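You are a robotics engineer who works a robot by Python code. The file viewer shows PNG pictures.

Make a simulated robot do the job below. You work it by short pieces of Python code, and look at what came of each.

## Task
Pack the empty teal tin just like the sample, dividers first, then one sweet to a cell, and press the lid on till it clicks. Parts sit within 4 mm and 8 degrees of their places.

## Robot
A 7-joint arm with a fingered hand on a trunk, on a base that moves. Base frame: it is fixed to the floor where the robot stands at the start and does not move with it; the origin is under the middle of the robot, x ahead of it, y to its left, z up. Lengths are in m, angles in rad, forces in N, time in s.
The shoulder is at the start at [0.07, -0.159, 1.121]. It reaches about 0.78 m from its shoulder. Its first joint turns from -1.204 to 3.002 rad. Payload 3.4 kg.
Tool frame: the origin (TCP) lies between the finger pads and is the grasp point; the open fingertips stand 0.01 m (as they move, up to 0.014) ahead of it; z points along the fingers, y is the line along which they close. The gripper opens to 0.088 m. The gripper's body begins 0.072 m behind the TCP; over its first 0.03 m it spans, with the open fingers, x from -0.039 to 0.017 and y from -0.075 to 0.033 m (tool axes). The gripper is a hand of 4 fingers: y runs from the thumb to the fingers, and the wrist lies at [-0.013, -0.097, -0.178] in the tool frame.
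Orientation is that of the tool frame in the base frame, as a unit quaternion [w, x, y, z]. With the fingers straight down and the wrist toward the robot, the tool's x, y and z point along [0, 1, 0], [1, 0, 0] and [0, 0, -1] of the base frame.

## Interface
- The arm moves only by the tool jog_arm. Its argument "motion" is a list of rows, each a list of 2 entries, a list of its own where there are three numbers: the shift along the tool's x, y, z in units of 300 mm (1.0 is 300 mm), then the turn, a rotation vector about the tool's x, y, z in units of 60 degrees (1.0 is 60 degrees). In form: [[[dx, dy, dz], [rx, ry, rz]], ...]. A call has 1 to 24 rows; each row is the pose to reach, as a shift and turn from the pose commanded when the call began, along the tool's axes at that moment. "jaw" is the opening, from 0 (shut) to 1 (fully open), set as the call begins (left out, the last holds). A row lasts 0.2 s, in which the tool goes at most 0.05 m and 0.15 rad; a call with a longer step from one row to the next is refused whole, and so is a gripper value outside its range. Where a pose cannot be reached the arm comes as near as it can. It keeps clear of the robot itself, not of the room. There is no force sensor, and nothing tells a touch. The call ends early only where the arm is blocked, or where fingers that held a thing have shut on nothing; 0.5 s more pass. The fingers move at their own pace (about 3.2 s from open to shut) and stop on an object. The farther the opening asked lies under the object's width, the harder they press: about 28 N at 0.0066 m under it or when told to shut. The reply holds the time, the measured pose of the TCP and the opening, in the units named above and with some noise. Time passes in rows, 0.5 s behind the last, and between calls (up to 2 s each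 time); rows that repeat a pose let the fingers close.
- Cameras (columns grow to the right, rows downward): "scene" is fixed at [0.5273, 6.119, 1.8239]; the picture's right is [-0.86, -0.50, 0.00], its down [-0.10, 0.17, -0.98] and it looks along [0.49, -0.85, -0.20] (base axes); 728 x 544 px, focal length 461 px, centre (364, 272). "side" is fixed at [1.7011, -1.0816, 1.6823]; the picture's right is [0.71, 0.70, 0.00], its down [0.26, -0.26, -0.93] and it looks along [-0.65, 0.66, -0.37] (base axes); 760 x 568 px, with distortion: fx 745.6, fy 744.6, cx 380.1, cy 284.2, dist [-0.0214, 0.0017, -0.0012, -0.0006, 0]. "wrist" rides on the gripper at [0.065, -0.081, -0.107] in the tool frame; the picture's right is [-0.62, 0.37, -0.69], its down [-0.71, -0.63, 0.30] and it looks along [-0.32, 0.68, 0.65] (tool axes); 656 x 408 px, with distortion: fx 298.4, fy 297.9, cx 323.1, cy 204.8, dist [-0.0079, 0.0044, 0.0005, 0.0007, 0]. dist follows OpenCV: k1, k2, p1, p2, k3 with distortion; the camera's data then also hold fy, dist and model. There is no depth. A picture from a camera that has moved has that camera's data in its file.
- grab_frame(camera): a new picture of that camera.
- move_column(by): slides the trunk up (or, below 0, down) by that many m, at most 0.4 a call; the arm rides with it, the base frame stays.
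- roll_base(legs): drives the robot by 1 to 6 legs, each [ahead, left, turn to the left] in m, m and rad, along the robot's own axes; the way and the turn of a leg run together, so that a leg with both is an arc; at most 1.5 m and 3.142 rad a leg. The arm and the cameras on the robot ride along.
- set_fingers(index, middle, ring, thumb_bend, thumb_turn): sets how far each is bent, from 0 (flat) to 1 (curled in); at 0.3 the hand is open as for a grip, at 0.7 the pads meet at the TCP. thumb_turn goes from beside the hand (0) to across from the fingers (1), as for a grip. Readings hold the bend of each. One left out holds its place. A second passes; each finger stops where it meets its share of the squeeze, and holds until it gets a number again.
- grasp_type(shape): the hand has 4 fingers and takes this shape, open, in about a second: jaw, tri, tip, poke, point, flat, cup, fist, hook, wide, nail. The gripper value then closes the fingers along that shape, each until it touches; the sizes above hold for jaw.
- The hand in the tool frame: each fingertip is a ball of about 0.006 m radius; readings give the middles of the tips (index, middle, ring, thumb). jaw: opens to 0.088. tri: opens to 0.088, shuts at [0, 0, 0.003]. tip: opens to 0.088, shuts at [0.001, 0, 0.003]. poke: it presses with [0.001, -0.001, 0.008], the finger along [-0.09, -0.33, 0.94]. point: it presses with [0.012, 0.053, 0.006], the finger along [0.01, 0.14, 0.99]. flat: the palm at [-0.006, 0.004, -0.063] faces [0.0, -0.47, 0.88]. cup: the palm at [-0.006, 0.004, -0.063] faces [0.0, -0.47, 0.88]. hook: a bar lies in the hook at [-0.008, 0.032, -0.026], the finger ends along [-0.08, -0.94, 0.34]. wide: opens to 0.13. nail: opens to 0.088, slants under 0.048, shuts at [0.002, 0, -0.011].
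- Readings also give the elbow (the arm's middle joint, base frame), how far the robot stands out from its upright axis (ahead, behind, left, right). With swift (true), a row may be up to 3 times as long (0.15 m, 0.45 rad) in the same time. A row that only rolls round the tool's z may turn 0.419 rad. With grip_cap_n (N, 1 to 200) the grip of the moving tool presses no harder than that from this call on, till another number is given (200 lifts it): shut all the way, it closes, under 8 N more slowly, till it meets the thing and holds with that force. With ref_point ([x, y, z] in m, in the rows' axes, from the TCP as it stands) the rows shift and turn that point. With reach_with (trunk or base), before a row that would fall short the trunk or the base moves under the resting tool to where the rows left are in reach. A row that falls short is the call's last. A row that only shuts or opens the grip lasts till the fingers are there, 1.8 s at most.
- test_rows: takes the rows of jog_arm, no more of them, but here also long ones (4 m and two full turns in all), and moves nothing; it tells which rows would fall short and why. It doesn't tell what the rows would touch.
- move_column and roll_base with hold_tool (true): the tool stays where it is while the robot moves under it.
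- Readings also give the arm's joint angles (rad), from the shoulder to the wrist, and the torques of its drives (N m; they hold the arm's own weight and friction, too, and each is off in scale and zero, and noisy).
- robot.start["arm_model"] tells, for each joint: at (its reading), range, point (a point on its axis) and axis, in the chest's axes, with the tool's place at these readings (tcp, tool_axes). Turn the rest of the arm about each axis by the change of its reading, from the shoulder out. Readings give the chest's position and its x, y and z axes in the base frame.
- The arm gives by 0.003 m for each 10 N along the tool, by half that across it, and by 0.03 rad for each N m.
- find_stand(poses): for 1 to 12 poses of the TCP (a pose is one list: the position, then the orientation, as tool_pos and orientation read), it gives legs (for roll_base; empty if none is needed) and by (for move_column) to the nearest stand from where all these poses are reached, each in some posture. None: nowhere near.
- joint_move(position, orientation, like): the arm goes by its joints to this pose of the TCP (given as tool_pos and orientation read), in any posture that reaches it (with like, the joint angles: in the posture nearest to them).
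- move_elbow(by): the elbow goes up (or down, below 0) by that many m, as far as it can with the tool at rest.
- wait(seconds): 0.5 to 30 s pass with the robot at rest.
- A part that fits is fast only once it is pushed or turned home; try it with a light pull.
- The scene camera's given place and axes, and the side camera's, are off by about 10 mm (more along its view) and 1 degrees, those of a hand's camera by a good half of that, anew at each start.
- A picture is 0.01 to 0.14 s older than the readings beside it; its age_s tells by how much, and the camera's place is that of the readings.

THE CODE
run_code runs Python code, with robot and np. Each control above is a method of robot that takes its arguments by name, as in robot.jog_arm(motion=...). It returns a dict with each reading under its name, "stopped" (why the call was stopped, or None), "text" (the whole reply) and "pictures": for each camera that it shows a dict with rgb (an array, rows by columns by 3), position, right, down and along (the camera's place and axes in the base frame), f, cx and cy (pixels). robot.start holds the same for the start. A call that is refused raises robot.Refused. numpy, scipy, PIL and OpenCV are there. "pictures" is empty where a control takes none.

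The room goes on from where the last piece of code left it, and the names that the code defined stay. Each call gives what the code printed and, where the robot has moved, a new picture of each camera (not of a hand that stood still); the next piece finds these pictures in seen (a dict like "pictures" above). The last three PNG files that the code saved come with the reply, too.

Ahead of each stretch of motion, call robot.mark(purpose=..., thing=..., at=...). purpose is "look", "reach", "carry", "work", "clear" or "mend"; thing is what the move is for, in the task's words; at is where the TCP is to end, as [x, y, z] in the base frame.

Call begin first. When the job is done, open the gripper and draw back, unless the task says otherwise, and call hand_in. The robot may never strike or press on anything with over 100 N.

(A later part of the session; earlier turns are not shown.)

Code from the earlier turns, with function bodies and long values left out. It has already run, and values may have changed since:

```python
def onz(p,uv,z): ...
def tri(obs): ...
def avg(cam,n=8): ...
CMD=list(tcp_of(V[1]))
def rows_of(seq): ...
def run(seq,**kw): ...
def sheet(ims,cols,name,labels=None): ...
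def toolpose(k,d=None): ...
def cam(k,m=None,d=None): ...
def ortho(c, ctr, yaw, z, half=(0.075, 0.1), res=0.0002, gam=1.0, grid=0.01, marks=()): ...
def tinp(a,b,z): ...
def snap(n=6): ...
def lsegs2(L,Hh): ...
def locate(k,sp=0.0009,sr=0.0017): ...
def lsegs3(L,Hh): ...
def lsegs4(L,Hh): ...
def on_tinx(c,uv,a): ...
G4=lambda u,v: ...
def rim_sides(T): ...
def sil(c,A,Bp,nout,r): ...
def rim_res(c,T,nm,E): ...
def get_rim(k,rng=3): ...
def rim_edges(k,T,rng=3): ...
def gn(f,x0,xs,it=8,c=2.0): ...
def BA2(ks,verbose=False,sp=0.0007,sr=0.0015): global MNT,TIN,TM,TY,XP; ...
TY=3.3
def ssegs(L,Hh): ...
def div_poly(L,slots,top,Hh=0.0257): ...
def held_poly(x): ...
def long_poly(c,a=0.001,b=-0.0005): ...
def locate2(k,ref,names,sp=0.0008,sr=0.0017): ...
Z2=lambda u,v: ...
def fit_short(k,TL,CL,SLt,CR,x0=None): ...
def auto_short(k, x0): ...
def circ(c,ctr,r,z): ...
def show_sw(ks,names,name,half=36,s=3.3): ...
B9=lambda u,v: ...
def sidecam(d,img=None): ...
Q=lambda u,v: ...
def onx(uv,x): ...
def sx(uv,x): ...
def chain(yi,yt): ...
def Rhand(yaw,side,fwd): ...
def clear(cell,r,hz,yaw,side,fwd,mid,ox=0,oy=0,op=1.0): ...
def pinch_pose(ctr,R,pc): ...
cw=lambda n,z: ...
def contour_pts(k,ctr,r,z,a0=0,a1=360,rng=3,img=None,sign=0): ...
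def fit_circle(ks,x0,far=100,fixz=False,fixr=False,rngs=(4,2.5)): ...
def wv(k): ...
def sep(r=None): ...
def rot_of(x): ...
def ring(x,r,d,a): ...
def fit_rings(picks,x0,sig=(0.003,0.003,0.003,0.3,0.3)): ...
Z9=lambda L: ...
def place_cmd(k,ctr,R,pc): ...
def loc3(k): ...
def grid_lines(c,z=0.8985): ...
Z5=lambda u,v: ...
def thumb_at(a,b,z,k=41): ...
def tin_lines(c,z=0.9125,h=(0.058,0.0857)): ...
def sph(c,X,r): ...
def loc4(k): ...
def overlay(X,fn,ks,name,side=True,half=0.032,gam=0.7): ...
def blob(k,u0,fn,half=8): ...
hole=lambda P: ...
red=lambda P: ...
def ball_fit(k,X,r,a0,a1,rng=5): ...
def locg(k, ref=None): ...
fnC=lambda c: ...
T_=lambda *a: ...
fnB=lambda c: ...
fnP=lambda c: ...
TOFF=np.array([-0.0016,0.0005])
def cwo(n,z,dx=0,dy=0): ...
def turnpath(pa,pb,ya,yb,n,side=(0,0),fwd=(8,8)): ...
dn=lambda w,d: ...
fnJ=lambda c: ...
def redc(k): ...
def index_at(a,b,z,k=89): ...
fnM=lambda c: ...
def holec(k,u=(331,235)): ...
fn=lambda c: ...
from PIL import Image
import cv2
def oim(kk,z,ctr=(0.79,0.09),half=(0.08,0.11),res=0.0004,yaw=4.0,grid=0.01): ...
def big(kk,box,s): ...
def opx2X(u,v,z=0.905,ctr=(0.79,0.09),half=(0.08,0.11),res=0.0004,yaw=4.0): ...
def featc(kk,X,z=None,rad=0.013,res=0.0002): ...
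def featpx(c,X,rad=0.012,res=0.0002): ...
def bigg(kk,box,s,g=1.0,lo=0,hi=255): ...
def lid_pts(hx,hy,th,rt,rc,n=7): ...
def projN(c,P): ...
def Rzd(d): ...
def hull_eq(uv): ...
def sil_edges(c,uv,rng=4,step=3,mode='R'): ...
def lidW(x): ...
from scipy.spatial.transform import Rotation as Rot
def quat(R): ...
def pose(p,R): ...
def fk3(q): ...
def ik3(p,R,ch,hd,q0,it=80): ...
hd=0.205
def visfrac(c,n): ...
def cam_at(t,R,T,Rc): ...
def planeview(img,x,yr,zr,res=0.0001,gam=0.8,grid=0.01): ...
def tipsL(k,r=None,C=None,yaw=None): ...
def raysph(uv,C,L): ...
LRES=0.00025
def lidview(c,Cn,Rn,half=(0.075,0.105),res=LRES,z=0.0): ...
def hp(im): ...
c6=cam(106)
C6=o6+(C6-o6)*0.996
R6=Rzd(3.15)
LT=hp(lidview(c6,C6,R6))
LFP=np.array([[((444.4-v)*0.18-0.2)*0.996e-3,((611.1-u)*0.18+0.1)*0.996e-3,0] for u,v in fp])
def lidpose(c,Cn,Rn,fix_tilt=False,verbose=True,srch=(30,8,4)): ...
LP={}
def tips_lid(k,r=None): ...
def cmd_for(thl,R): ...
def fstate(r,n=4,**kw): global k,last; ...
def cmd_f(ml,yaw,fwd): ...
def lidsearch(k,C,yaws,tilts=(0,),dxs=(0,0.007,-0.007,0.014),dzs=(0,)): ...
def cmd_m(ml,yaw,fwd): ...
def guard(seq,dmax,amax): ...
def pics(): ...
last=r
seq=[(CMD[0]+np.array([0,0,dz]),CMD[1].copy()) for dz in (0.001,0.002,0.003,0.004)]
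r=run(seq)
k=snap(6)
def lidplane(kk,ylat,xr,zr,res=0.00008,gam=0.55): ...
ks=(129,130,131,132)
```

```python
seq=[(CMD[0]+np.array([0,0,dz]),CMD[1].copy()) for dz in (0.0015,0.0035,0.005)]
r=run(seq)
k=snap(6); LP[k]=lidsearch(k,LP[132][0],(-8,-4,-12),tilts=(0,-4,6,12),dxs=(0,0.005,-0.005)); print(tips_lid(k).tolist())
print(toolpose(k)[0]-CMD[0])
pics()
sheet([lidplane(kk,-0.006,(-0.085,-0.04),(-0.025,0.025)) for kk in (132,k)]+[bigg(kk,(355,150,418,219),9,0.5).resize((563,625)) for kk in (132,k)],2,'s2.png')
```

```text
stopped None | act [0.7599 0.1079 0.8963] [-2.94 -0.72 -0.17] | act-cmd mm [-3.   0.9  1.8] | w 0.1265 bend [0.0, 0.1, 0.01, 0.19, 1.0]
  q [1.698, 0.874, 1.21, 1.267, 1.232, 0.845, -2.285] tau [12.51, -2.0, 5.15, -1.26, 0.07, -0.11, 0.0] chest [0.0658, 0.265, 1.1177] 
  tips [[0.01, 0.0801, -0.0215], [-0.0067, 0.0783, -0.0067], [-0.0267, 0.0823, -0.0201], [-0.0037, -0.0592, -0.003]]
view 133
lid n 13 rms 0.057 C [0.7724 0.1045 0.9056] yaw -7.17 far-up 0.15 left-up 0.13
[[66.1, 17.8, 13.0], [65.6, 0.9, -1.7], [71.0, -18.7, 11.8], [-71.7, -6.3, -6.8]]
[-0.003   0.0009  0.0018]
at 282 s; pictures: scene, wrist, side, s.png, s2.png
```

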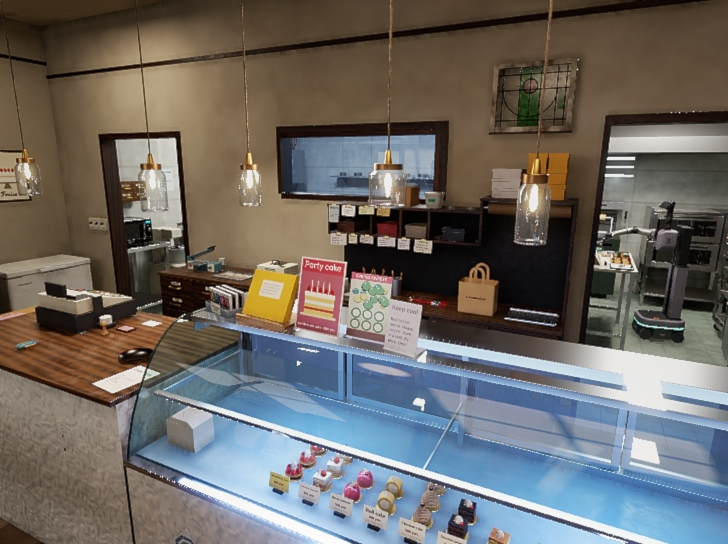

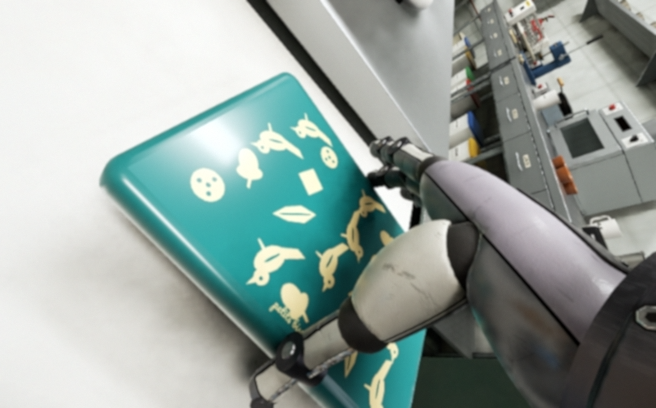

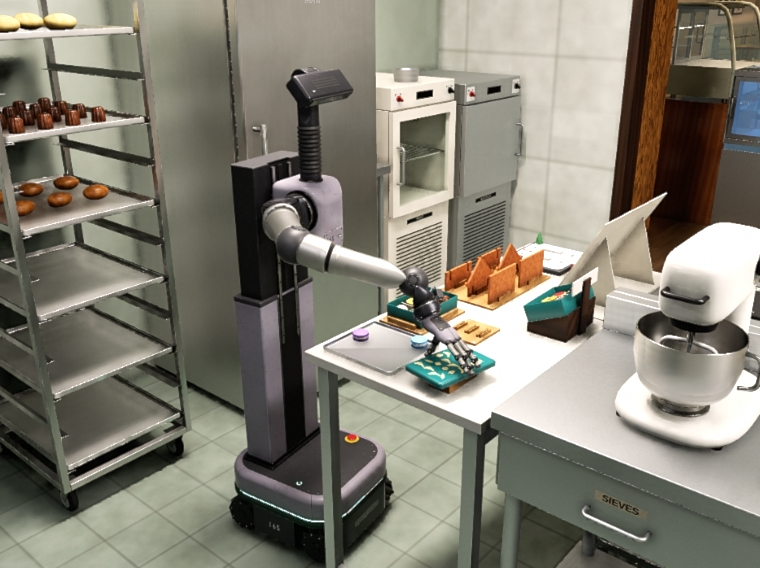

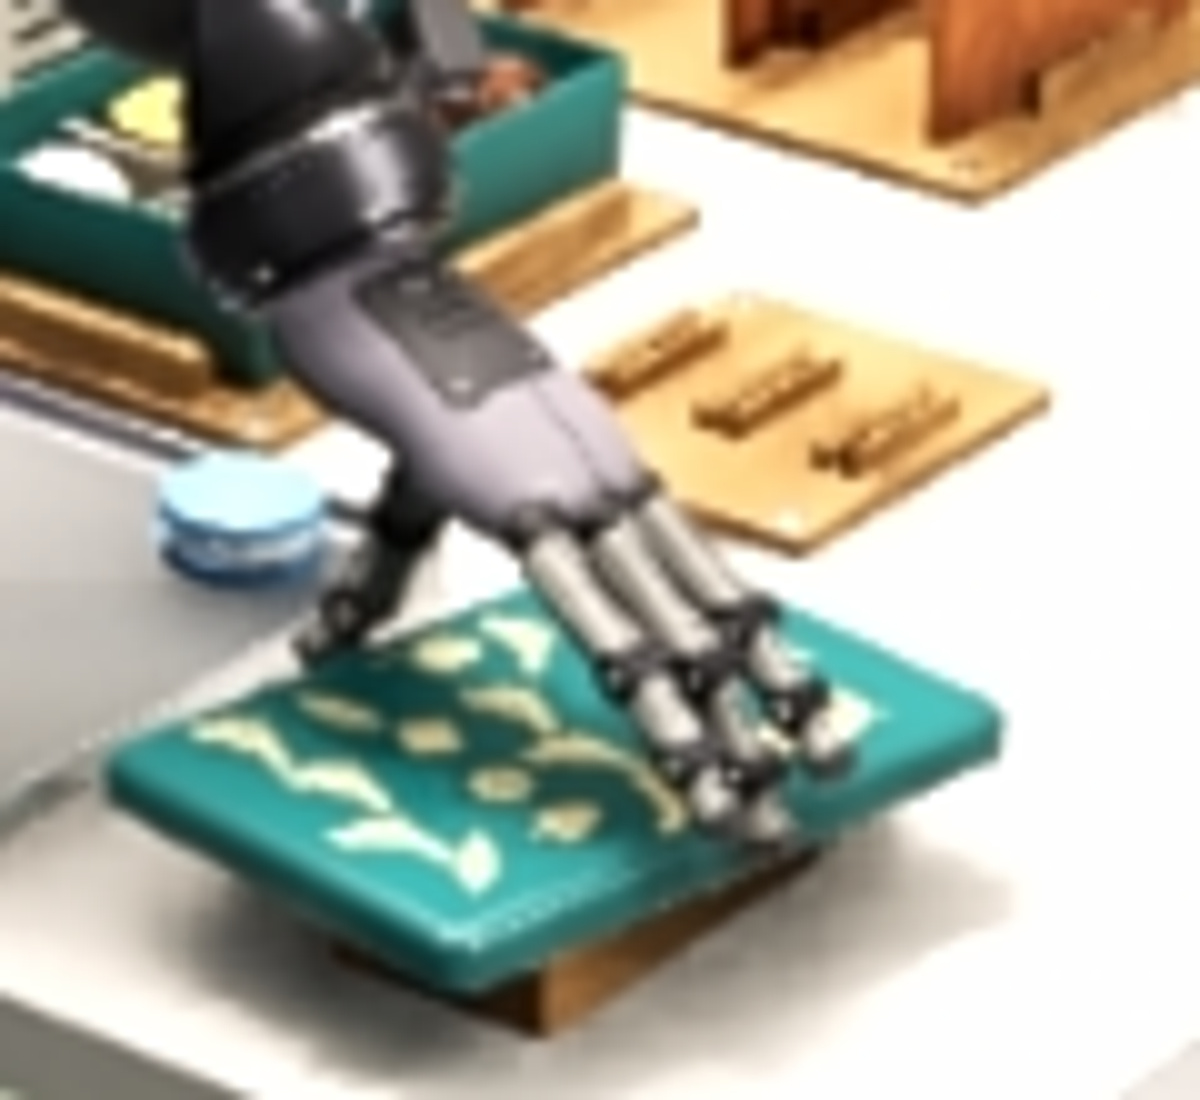

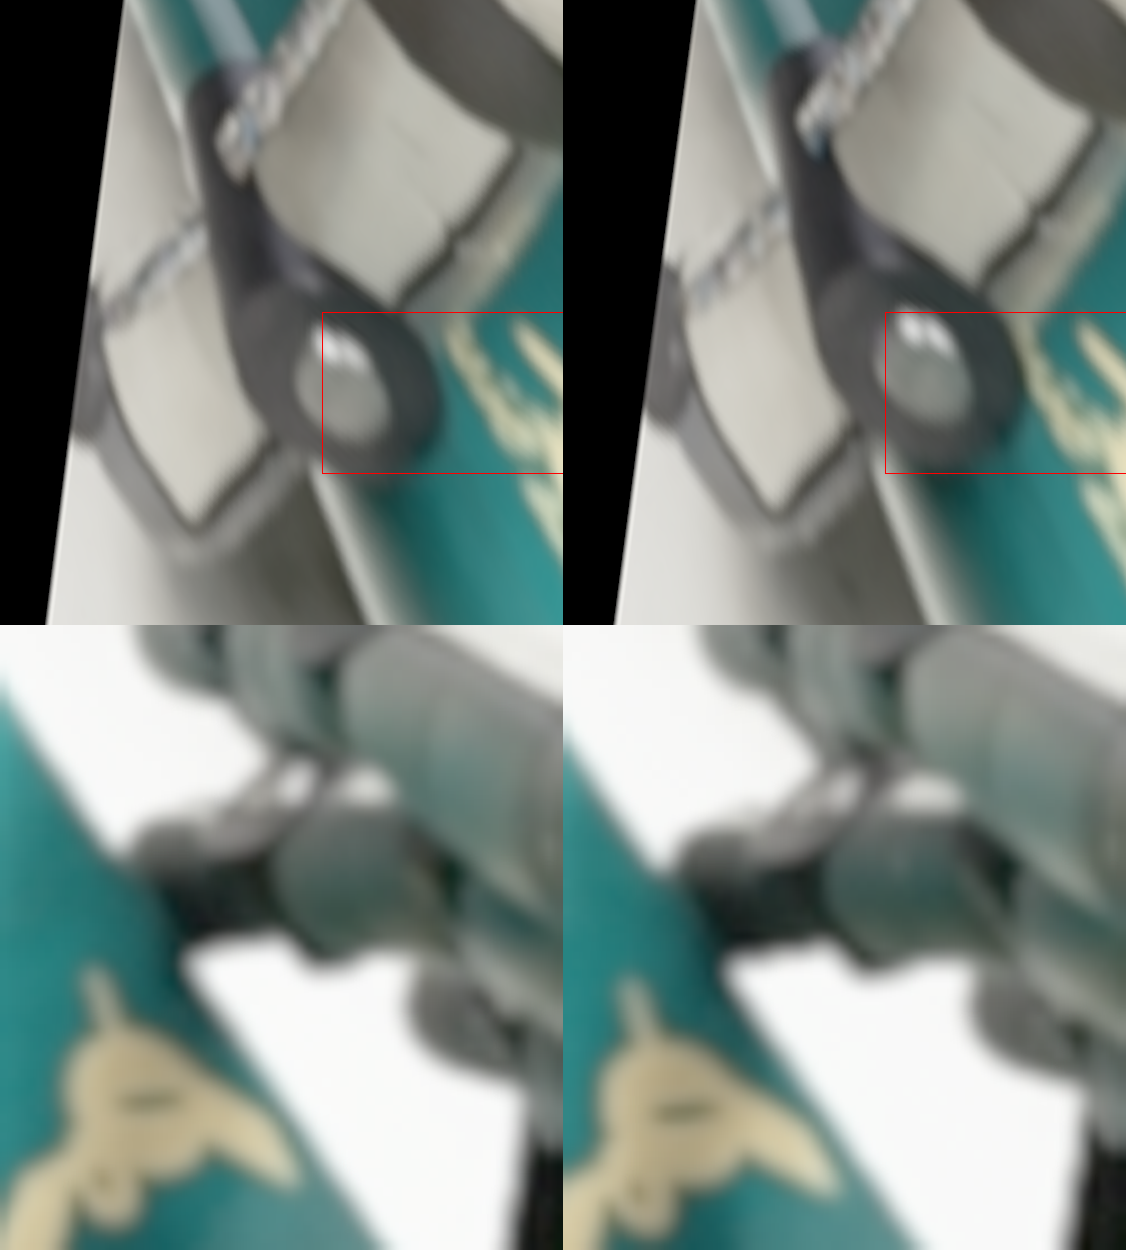

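```python
def Rup(yaw,pitch,roll=0.0):
    B=np.array([[0,0,1.],[-1,0,0],[0,-1,0]])
    return Rzd(yaw)@Rot.from_rotvec([0,np.radians(pitch),0]).as_matrix()@Rot.from_rotvec([np.radians(roll),0,0]).as_matrix()@B
print(Rup(0,0), np.linalg.det(Rup(0,0)))
c=cam(102)
for n,uv,z in [('trayFL',(276,121),0.876),('trayFR',(382,124),0.876),('trayFL',(276,121),0.872),('blue',(316,150),0.885)]: print(n,onz(c,uv,z))
c=cam(51); print('tray51',onz(c,(102,270),0.876),onz(c,(375,212),0.876),onz(c,(102,270),0.872))
print('tri',tri([(cam(102),(277,122)),(cam(51),(105,272)),(cam(1),(134,124))])[0])
print('block near-left bottom',onz(cam(126),(207,215),0.8625))
ortho(cam(100),tinp(*TOFF,0)[:2],TY,0.869,half=(0.12,0.13),res=0.00022).save('o.png')
Cn,Rn=LP[133]
edge=Cn+Rn@np.array([-0.0592,0,0]); print(edge)
ppick=np.r_[(edge+Rzd(-7.2)@np.array([0.023,0,0]))[:2],0.913]
pplace=np.r_[tinp(-0.0016-0.0592+0.023-0.040,0.0005,0)[:2],0.916]
from scipy.spatial.transform import Slerp
hax=np.array([0,0.48,0.877])
def rollpath(pa,Ra,pb,Rb,n,lift=0.0):
    # half turn about the hand's axis (positive), the rest blended in
    Rr=Rot.from_rotvec(hax/np.linalg.norm(hax)*np.pi).as_matrix()
    D=Rot.from_matrix(Rb@(Ra@Rr).T).as_rotvec(); out=[]
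    for s in np.arange(1,n+1)/n:
        out.append((pa+(pb-pa)*s+np.array([0,0,lift*np.sin(np.pi*s)]),Rot.from_rotvec(D*s).as_matrix()@Ra@Rot.from_rotvec(hax/np.linalg.norm(hax)*np.pi*s).as_matrix()))
    return out
q0=np.array(last['joint angles']); ch=np.array([0.066,0.2657,1.1173])
for d in [(0,0,0),(-0.06,0,0),(-0.1,0,0),(-0.1,-0.05,0),(-0.08,-0.1,0),(-0.12,-0.05,0),(-0.15,0,0)]:
    q=q0.copy(); c_=ch+np.array(d); em=0
    for i,(p_,R_) in enumerate(rollpath(CMD[0]+[0,0,0.04],CMD[1],ppick+[-0.05,0,0.02],Rup(-7.2,12),20)):
        q,e=ik3(p_,R_,ch,hd,q); em=max(em,e)
    for s_ in np.linspace(0,1,6): q,e=ik3(ppick,Rup(-7.2,12),ch+np.array(d)*s_,hd,q)
    print(d,'pick',q.round(2),round(e,4),round(em,4))
    for s_ in np.linspace(0,1,14): q,e=ik3(ppick*(1-s_)+pplace*s_+[0,0,0.05*np.sin(np.pi*s_)],Rup(-7.2+10.5*s_,12-20*s_),c_,hd,q)
    print('    place',q.round(2),round(e,4))
```

```text
[[ 0.  0.  1.]
 [-1.  0.  0.]
 [ 0. -1.  0.]] 1.0
trayFL [0.6472 0.2172 0.876 ]
trayFR [0.6585 0.0198 0.876 ]
trayFL [0.6497 0.2136 0.872 ]
blue [0.6116 0.184  0.885 ]
tray51 [0.6519 0.2139 0.876 ] [0.6624 0.0299 0.876 ] [0.6535 0.2142 0.872 ]
tri [0.6498 0.2123 0.871 ]
block near-left bottom [0.7503 0.1548 0.8625]
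[0.7137 0.1119 0.9054]
(0, 0, 0) pick [1.43 1.03 1.52 1.67 0.81 1.07 1.21] 0.0 0.0
    place [1.71 0.08 0.91 2.46 0.61 2.01 2.62] 0.0
(-0.06, 0, 0) pick [1.44 0.85 1.54 1.33 0.91 0.98 1.05] 0.0 0.0
    place [1.26 0.5  1.27 2.37 0.09 1.96 1.93] 0.0
(-0.1, 0, 0) pick [1.44 0.71 1.55 1.04 1.   0.91 0.89] 0.0 0.0
    place [1.29 0.56 1.31 2.29 0.12 1.81 1.88] 0.0
(-0.1, -0.05, 0) pick [1.44 0.6  1.55 1.01 0.95 0.95 0.97] 0.0 0.0
    place [1.33 0.37 1.31 2.14 0.21 1.84 1.93] 0.0
(-0.08, -0.1, 0) pick [1.44 0.54 1.55 1.1  0.88 1.04 1.11] 0.0 0.0
    place [1.35 0.16 1.3  2.01 0.28 1.89 1.98] 0.0
(-0.12, -0.05, 0) pick [1.44 0.5  1.57 0.81 1.01 0.91 0.86] 0.0 0.0
    place [1.35 0.39 1.31 2.1  0.22 1.77 1.91] 0.0
(-0.15, 0, 0) pick [1.43 0.33 1.65 0.3  1.23 0.78 0.43] 0.0 0.0
    place [1.37 0.6  1.29 2.16 0.18 1.64 1.87] 0.0
at 282 s; pictures: o.png
```

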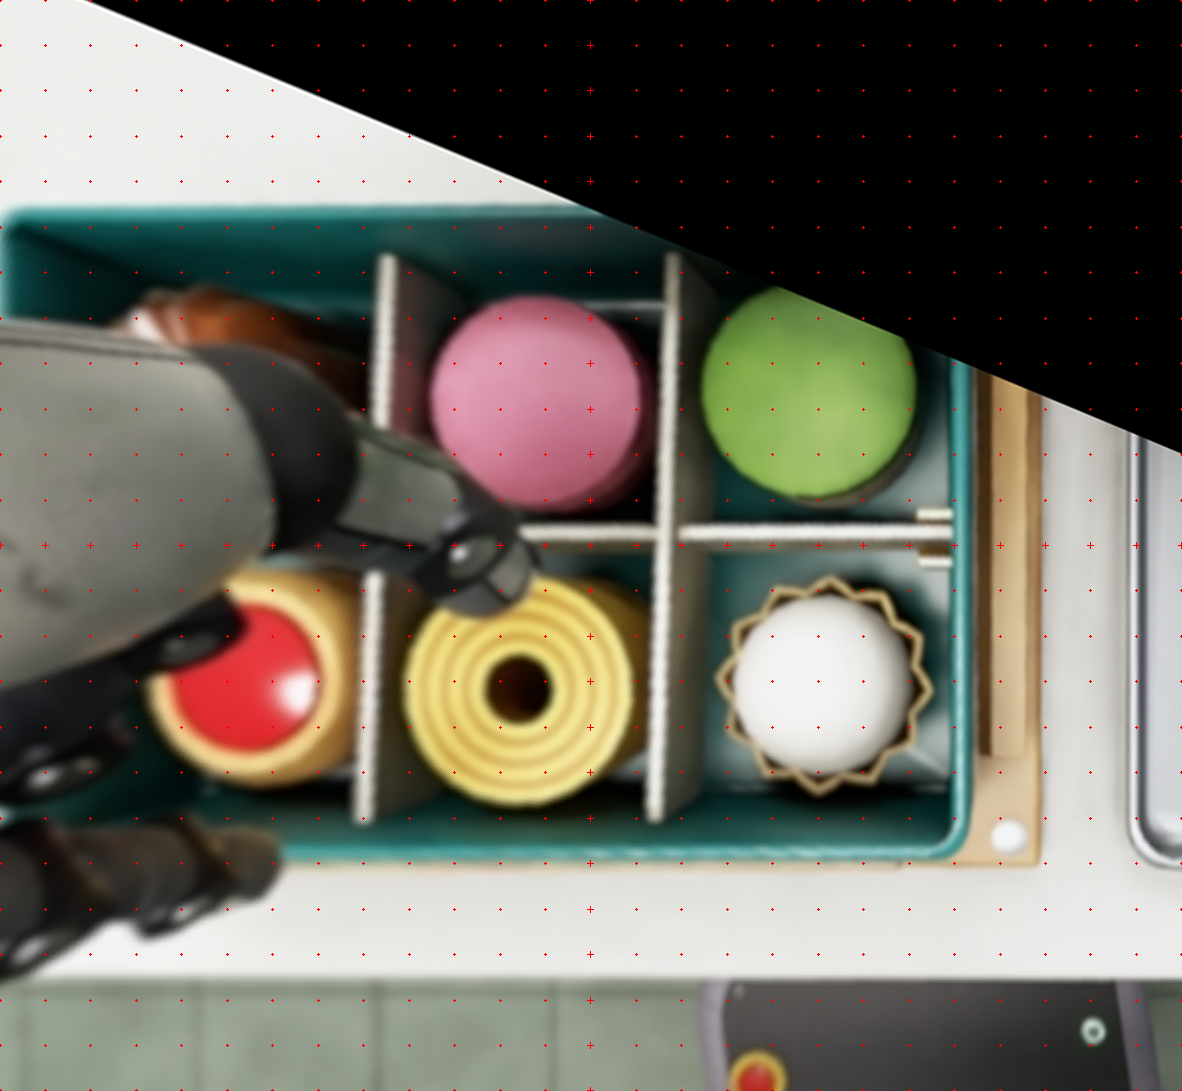

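```python
robot.mark(purpose='mend',thing='lid',at=[0.737,0.107,0.91])
r=robot.set_fingers(middle=0.02,thumb_bend=0.1); last=r
print(r['bend'],r['fingertips'])
k=snap(8); LP[k]=lidsearch(k,LP[133][0],(-8,-4,-12),tilts=(0,-4,6,12),dxs=(0,0.005,-0.005)); print(tips_lid(k).tolist())
Cn,Rn=LP[k]; lyaw=np.degrees(np.arctan2(Rn[1,0],Rn[0,0]))
Rp=Rup(lyaw,14)
pre=Cn+Rzd(lyaw)@np.array([-0.0592-0.022,-0.003,0.03])
seq=rollpath(CMD[0]+[0,0,0.035],CMD[1],pre,Rp,26,lift=0.03)
HP=np.array([[0.01,0.085,-0.02],[-0.009,0.09,-0.015],[-0.028,0.085,-0.02],[0,0.05,0.003],[-0.023,0.05,0.0],[0,-0.062,-0.003],[0,0,0.01],[0.065,-0.081,-0.107],[-0.039,0.03,-0.072],[0.017,0.03,-0.072]])
prev=CMD[1]
for i,(p_,R_) in enumerate(seq):
    W_=HP@R_.T+p_
    if i%2==1: print(i,p_.round(3),'step',round(np.linalg.norm(Rot.from_matrix(R_@prev.T).as_rotvec()),3),'z',W_[:,2].round(3))
    prev=R_
```

```text
[0.0, 0.02, 0.01, 0.18, 0.94] [[0.01, 0.0801, -0.0215], [-0.0091, 0.0877, -0.0138], [-0.0267, 0.0823, -0.0201], [0.0052, -0.0612, -0.0029]]
view 134
lid n 12 rms 0.05 C [0.7726 0.1074 0.9055] yaw -9.49 far-up -0.07 left-up 0.01
[[65.5, 17.7, 12.9], [75.4, -0.4, 5.4], [71.9, -18.5, 11.7], [-74.0, -3.2, -7.6]]
1 [0.757 0.108 0.937] step 0.125 z [0.96  0.953 0.955 0.935 0.935 0.939 0.927 1.05  1.005 1.011]
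3 [0.752 0.109 0.944] step 0.125 z [0.967 0.957 0.957 0.942 0.939 0.947 0.935 1.064 1.005 1.019]
5 [0.747 0.11  0.951] step 0.125 z [0.97  0.958 0.956 0.946 0.941 0.956 0.941 1.077 1.003 1.023]
7 [0.741 0.11  0.956] step 0.125 z [0.969 0.955 0.951 0.948 0.94  0.965 0.947 1.089 0.998 1.024]
9 [0.736 0.111 0.96 ] step 0.125 z [0.965 0.949 0.944 0.947 0.937 0.975 0.952 1.099 0.991 1.022]
11 [0.73  0.112 0.962] step 0.125 z [0.956 0.939 0.933 0.944 0.933 0.984 0.955 1.105 0.982 1.016]
13 [0.725 0.113 0.963] step 0.125 z [0.945 0.927 0.921 0.939 0.926 0.991 0.956 1.108 0.972 1.007]
15 [0.719 0.114 0.961] step 0.125 z [0.931 0.913 0.908 0.931 0.919 0.998 0.956 1.106 0.961 0.995]
17 [0.714 0.115 0.958] step 0.125 z [0.915 0.899 0.894 0.923 0.911 1.002 0.954 1.101 0.95  0.981]
19 [0.708 0.115 0.954] step 0.125 z [0.899 0.884 0.881 0.913 0.904 1.005 0.95  1.091 0.941 0.966]
21 [0.703 0.116 0.948] step 0.125 z [0.883 0.871 0.871 0.903 0.897 1.004 0.945 1.077 0.933 0.951]
23 [0.697 0.117 0.942] step 0.125 z [0.869 0.86  0.862 0.894 0.891 1.002 0.939 1.06  0.927 0.937]
25 [0.692 0.118 0.935] step 0.125 z [0.858 0.852 0.858 0.886 0.887 0.996 0.933 1.04  0.924 0.924]
at 283 s; pictures: scene, wrist, side
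```

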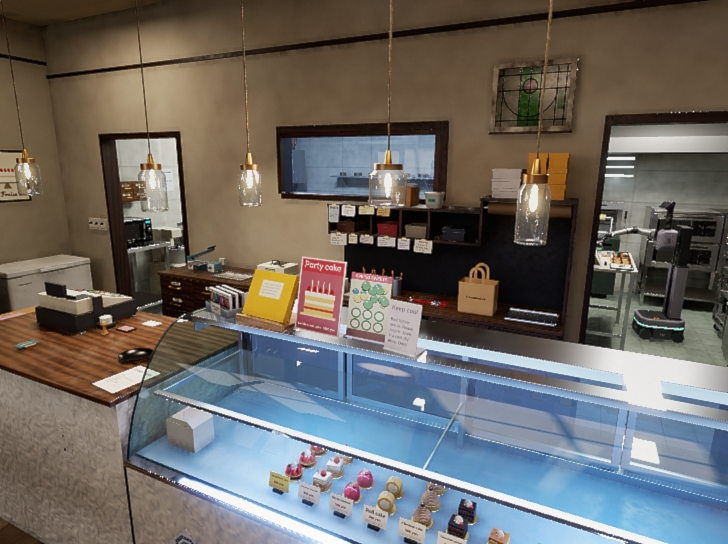

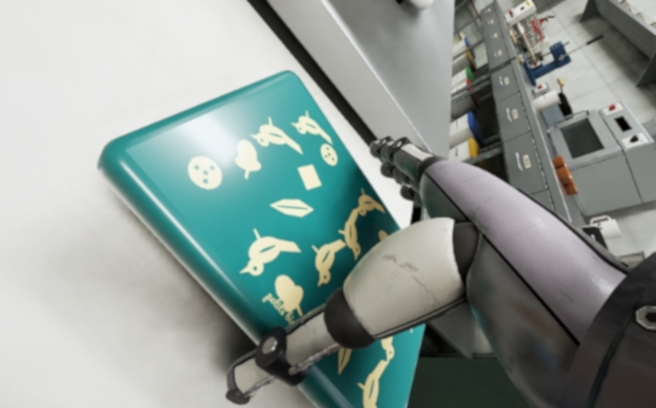

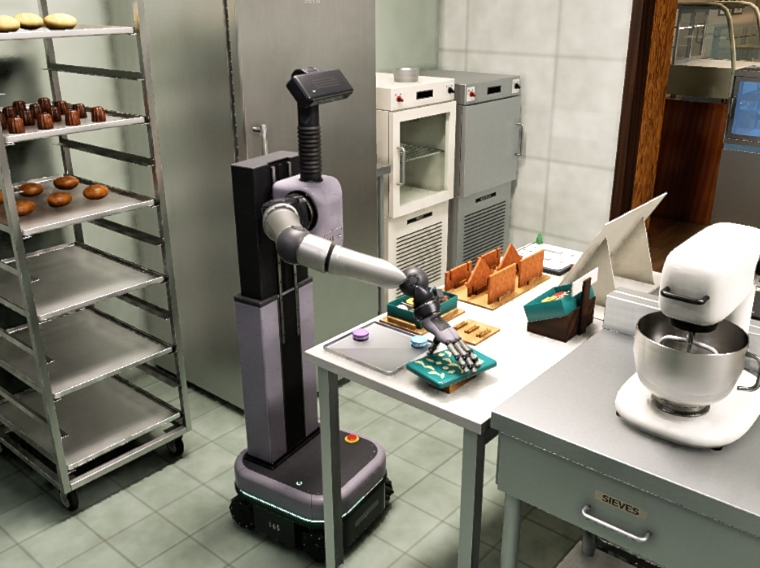

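```python
pre=Cn+Rzd(lyaw)@np.array([-0.0592-0.020,-0.003,0.035])
rise=[(CMD[0]+np.array([-0.001*i,0,dz]),CMD[1].copy()) for i,dz in enumerate((0.005,0.018,0.033),1)]
seq=rollpath(CMD[0]+[-0.003,0,0.04],CMD[1],pre,Rp,25,lift=0.03)
print(robot.test_rows(motion=rows_of(rise+seq[:21]))['text'][:150])
robot.mark(purpose='reach',thing='lid',at=[0.737,0.11,0.91])
r=run(rise+seq[:4])
print(robot.test_rows(motion=rows_of(seq[4:]))['text'][:150])
r=run(seq[4:],jaw=0.35,grip_cap_n=20)
k=snap(8); LP[k]=lidsearch(k,Cn,(lyaw,),dxs=(0,0.005,-0.005)); print(tips_lid(k).tolist())
Sa=avg('side',10)
Image.fromarray(np.clip(Sa['rgbf'],0,255).astype(np.uint8)).crop((375,280,505,400)).resize((1170,1080),Image.BICUBIC).save('s.png')
```

```text
every row is in reach
fingertips at the last pose, as now bent (base frame): [[0.662, 0.076, 0.894], [0.663, 0.091, 0.88], [0.655, 0.109, 0.88], [0.71
stopped None | act [0.7443 0.1115 0.9541] [-28.3   -7.42  12.84] | act-cmd mm [-5.1  2.7  4.2] | w 0.1298 bend [0.0, 0.02, 0.01, 0.18, 1.0]
  q [1.791, 0.972, 1.269, 1.461, 1.117, 1.047, -1.686] tau [11.93, -2.38, 5.69, -1.84, -0.21, -0.24, -0.03] chest [0.0658, 0.2651, 1.1172] 
  tips [[0.01, 0.0801, -0.0215], [-0.0091, 0.0877, -0.0138], [-0.0267, 0.0823, -0.0201], [0.004, -0.0623, -0.0054]]
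every row is in reach
fingertips at the last pose, as now bent (base frame): [[0.65, 0.117, 0.867], [0.658, 0.135, 0.86], [0.657, 0.153, 0.866], [0.7,
stopped None | act [0.6904 0.1187 0.9426] [145.39 -73.59 -33.27] | act-cmd mm [-3.6  1.2  2.1] | w 0.0446 bend [0.5, 0.49, 0.49, 0.5, 1.0]
  q [1.482, 1.098, 1.552, 1.895, 0.84, 1.255, 1.306] tau [9.7, 0.44, 5.66, -0.36, -0.45, -0.11, 0.03] chest [0.0665, 0.2654, 1.1171] 
  tips [[0.0046, 0.0281, 0.0032], [-0.0087, 0.0294, 0.0029], [-0.0237, 0.0287, 0.0001], [-0.0004, -0.0293, 0.0019]]
view 135
lid n 8 rms 0.111 C [0.7701 0.1082 0.9048] yaw -9.73 far-up -0.18 left-up -0.06
[[-83.8, -7.7, 9.4], [-84.5, 5.6, 8.3], [-87.2, 20.6, 9.7], [-71.7, -2.9, 65.6]]
at 290 s; pictures: scene, wrist, side, s.png
```

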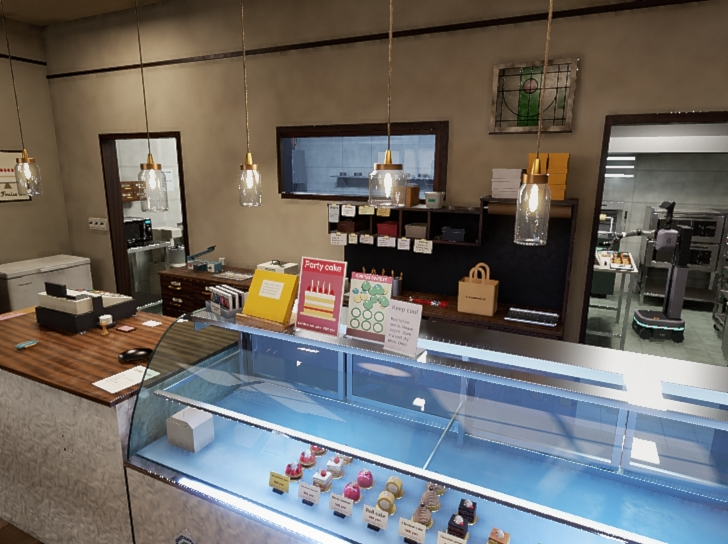

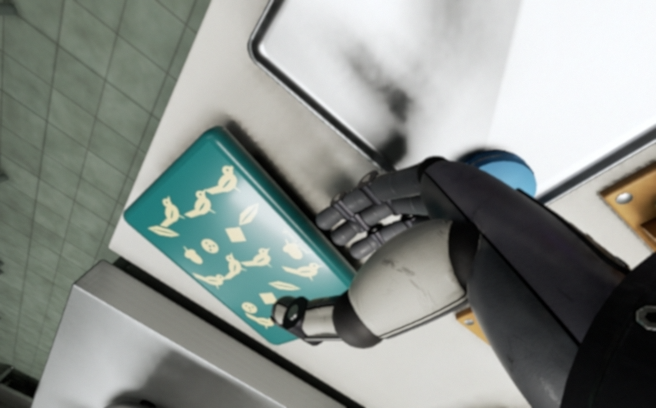

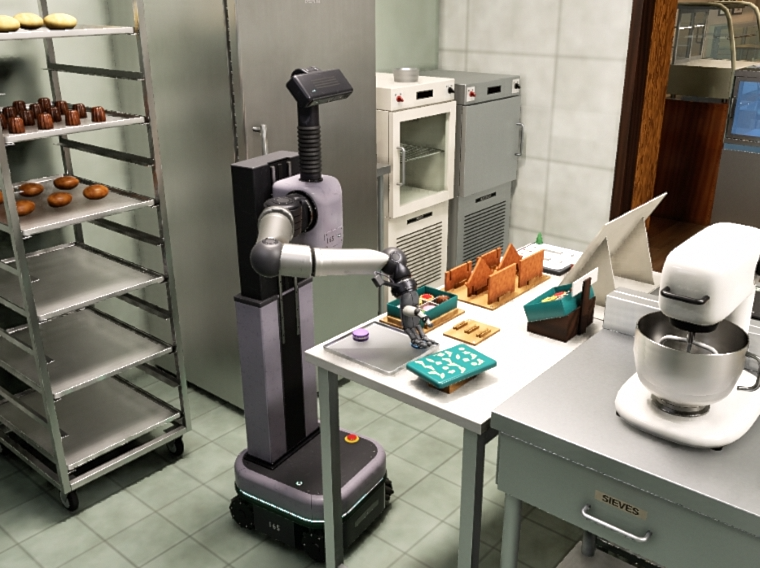

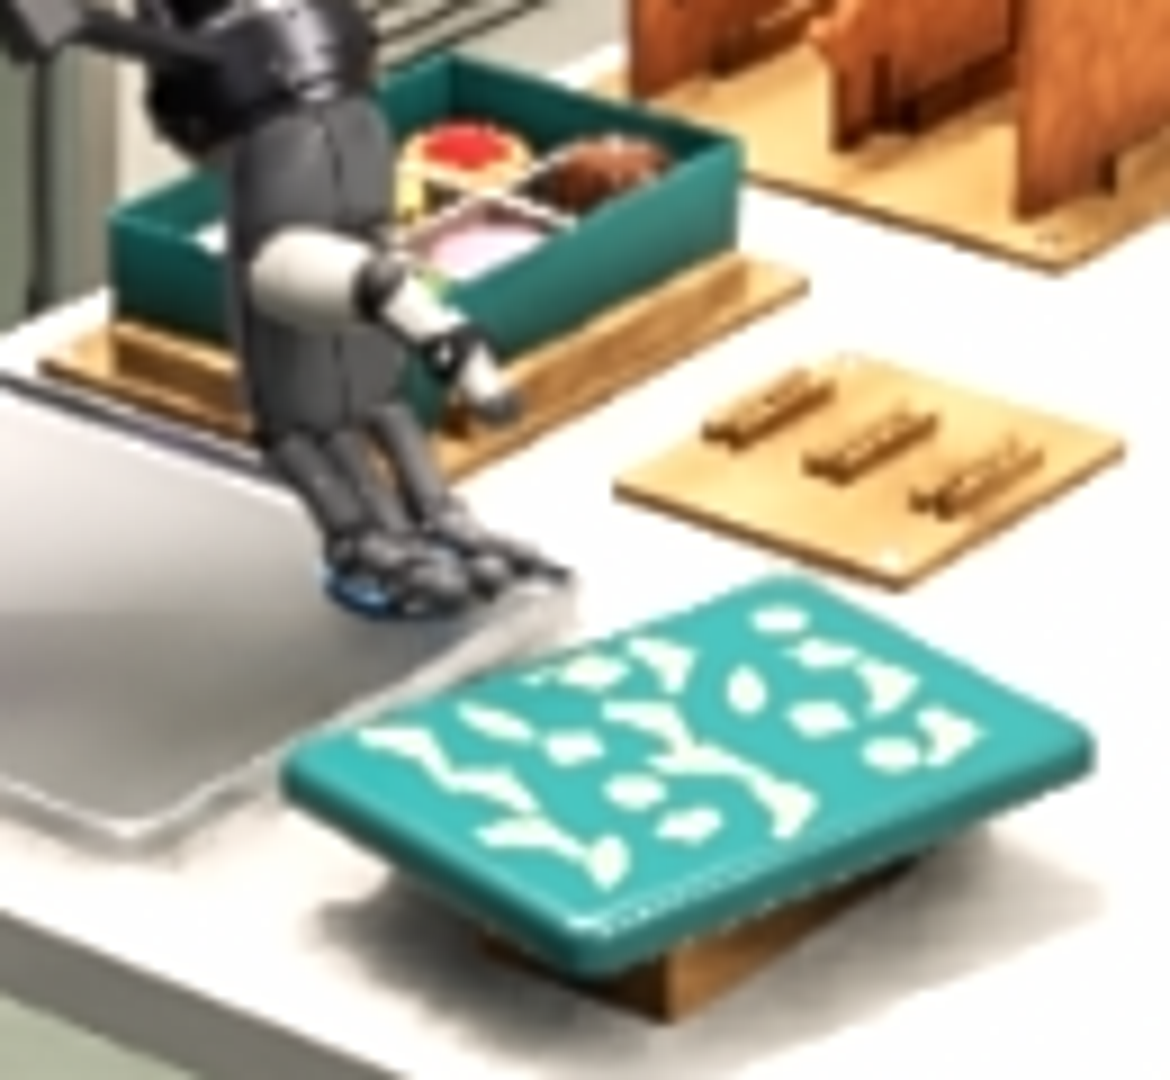

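```python
t9,R9=toolpose(135); Cn,Rn=LP[135]; ly=-9.7
mt=np.array([-0.0087,0.0294,0.0029])
def cmd_m(ml): return (CMD[0]+(Cn+Rzd(ly)@(np.array(ml)*1e-3)-R9@mt)-t9, CMD[1].copy())
seq=[cmd_m(x) for x in [(-82,5.6,4),(-77,5.6,-6),(-72.5,5.6,-16),(-69,5.6,-22.5),(-64,5.6,-24.8),(-55,5.6,-24.8),(-45,5.6,-24.8),(-37,5.6,-24.8),(-33.5,5.6,-24.8)]]
guard(seq,0.07,1)
robot.mark(purpose='reach',thing='lid',at=[float(x) for x in seq[-1][0]])
r=run(seq)
k=snap(8); LP[k]=lidsearch(k,Cn,(ly,),dxs=(0,0.005,-0.005,0.01),tilts=(0,5)); print(tips_lid(k).tolist())
def pics():
    Sa=avg('side',10)
    Image.fromarray(np.clip(Sa['rgbf'],0,255).astype(np.uint8)).crop((375,280,505,400)).resize((1170,1080),Image.BICUBIC).save('s.png')
    bigg(k,(0,0,656,408),2,0.75).save('w.png')
pics()
```

```text
stopped None | act [0.7413 0.1111 0.9103] [145.35 -73.6  -33.37] | act-cmd mm [-3.   2.3  3.2] | w 0.0446 bend [0.5, 0.49, 0.49, 0.5, 1.0]
  q [1.445, 0.984, 1.511, 1.627, 0.841, 1.101, 1.229] tau [11.68, -0.18, 5.79, -0.84, -0.3, -0.14, -0.07] chest [0.0667, 0.2655, 1.1171] 
  tips [[0.0046, 0.0281, 0.0032], [-0.0087, 0.0294, 0.0029], [-0.0237, 0.0287, 0.0001], [-0.0004, -0.0293, 0.0019]]
view 136
lid n 5 rms 0.071 C [0.7707 0.1086 0.9057] yaw -9.80 far-up -0.13 left-up 0.04
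[[-32.8, -7.1, -23.6], [-33.5, 6.2, -24.8], [-36.2, 21.2, -23.4], [-20.7, -2.1, 32.5]]
at 292 s; pictures: scene, wrist, side, s.png, w.png
```

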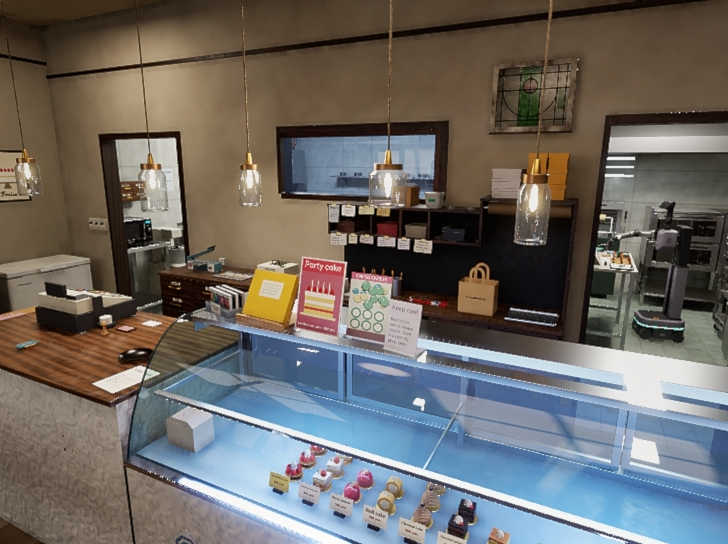

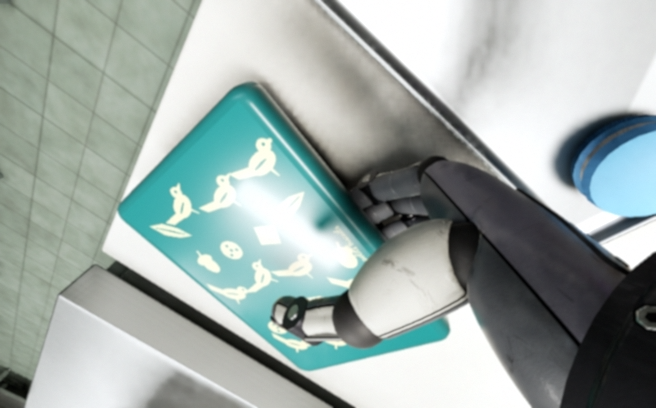

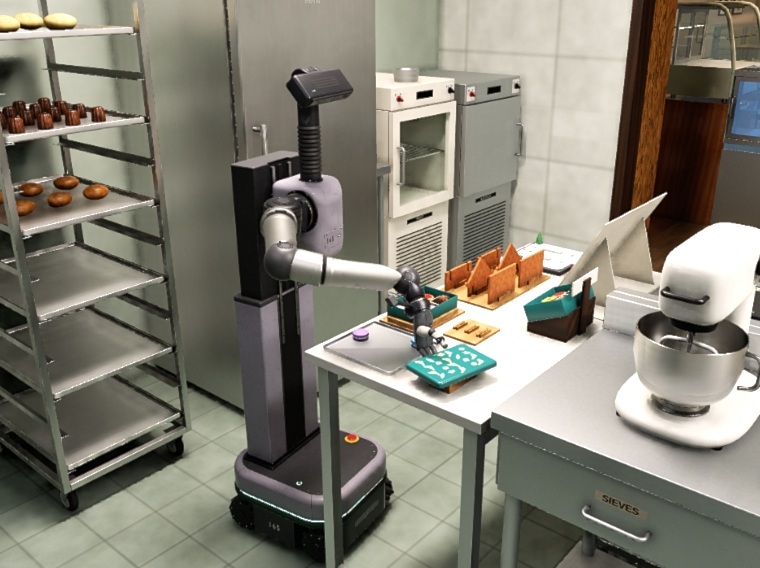

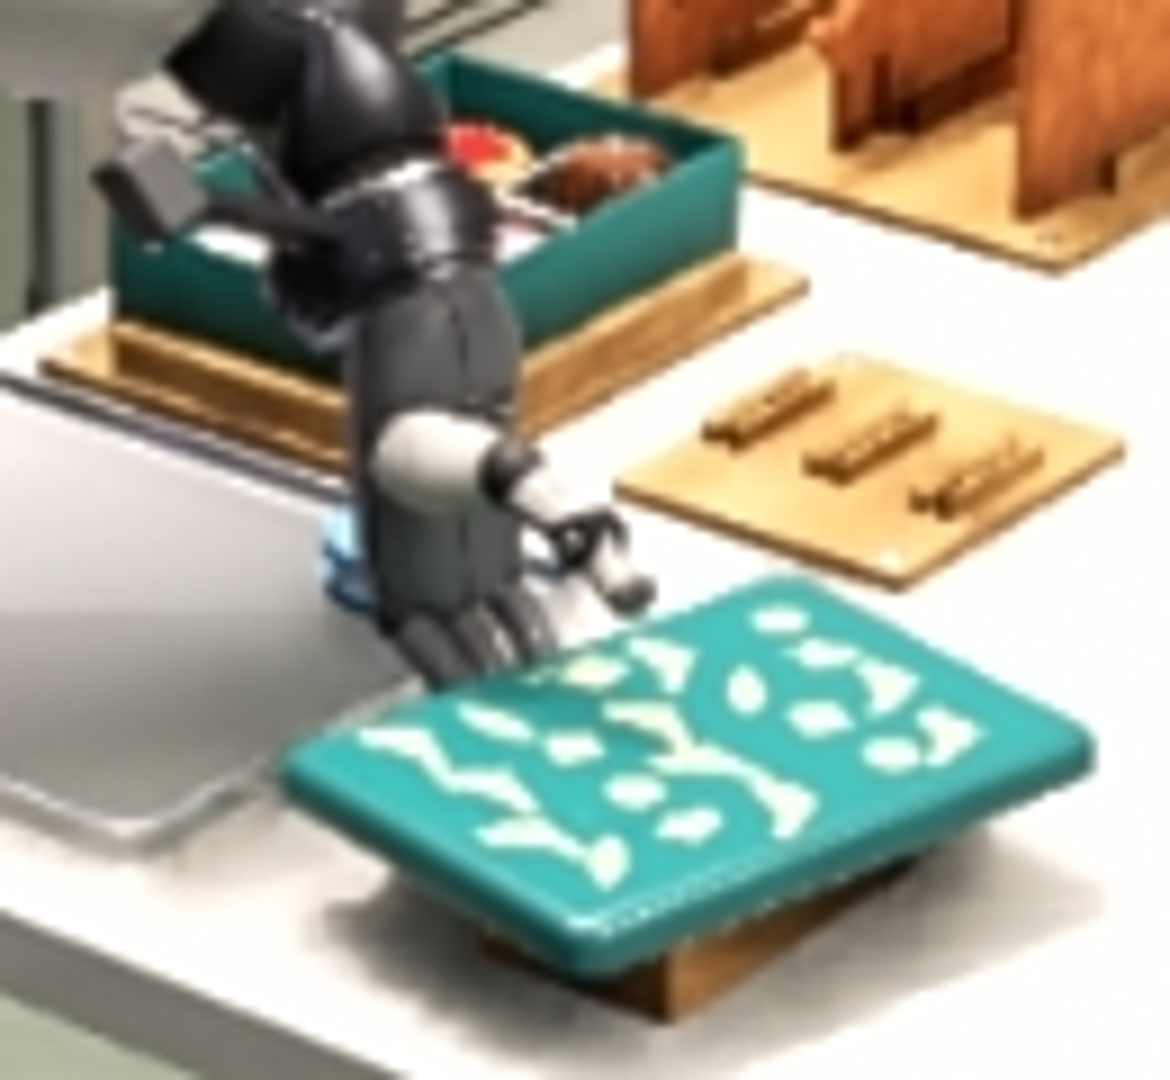

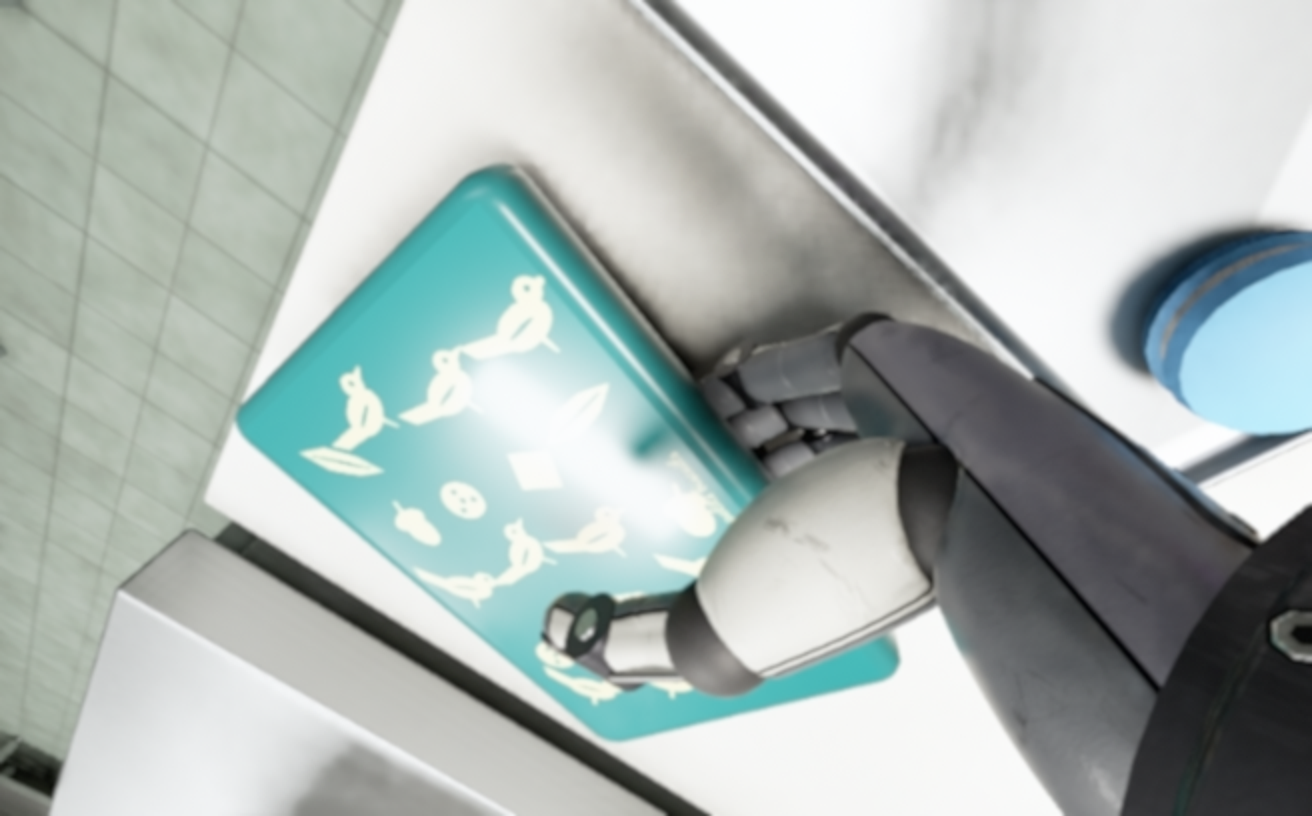

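```python
A_=lidview(cam(135),*LP[135]); B_=lidview(c6,C6,R6)
Image.fromarray(np.clip(np.r_[A_,B_],0,255).astype(np.uint8)).save('o.png')
LT_old,LFP_old=LT.copy(),LFP.copy()
u0=int((0.105+0.0185)/LRES)
LT=LT_old.copy(); LT[:,u0:]=hp(A_)[:,u0:]
LFP=np.r_[LFP_old[[0,1,2,3,4,5,6,7,8,9,10,11,14,15]],np.array([[12,-29,0],[34,-29,0],[-14,-26,0],[-36,-32,0],[-41,-57,0],[-13,-57,0],[11,-63,0],[33,-58,0],[-27,-60,0]])*1e-3]
r=run([(CMD[0].copy(),CMD[1].copy())],jaw=0.0,grip_cap_n=20)
k=snap(8); LP[k]=lidsearch(k,LP[136][0]+[0,0,0.003],(ly,),dxs=(0,0.005,-0.005,0.01),tilts=(5,10,0,15),dzs=(0,0.004)); print(tips_lid(k).tolist())
pics()
```

```text
stopped None | act [0.7419 0.1112 0.9122] [144.83 -74.03 -33.99] | act-cmd mm [-2.4  2.4  5.1] | w 0.0001 bend [0.71, 0.72, 0.71, 0.67, 1.0]
  q [1.445, 0.986, 1.511, 1.628, 0.833, 1.1, 1.232] tau [9.29, 0.69, 4.48, -0.27, 0.24, 0.22, 0.09] chest [0.0663, 0.2656, 1.1171] 
  tips [[0.0077, 0.0002, 0.0037], [-0.0087, 0.0009, 0.002], [-0.0234, 0.0012, 0.0018], [-0.0002, -0.0104, 0.004]]
view 137
lid n 10 rms 0.037 C [0.7738 0.1088 0.913 ] yaw -10.06 far-up -10.71 left-up -2.49
[[-27.3, -10.5, -7.6], [-29.3, 5.9, -7.5], [-29.8, 20.6, -7.1], [-26.7, -3.0, 3.4]]
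at 294 s; pictures: scene, wrist, side, o.png, s.png, w.png
```

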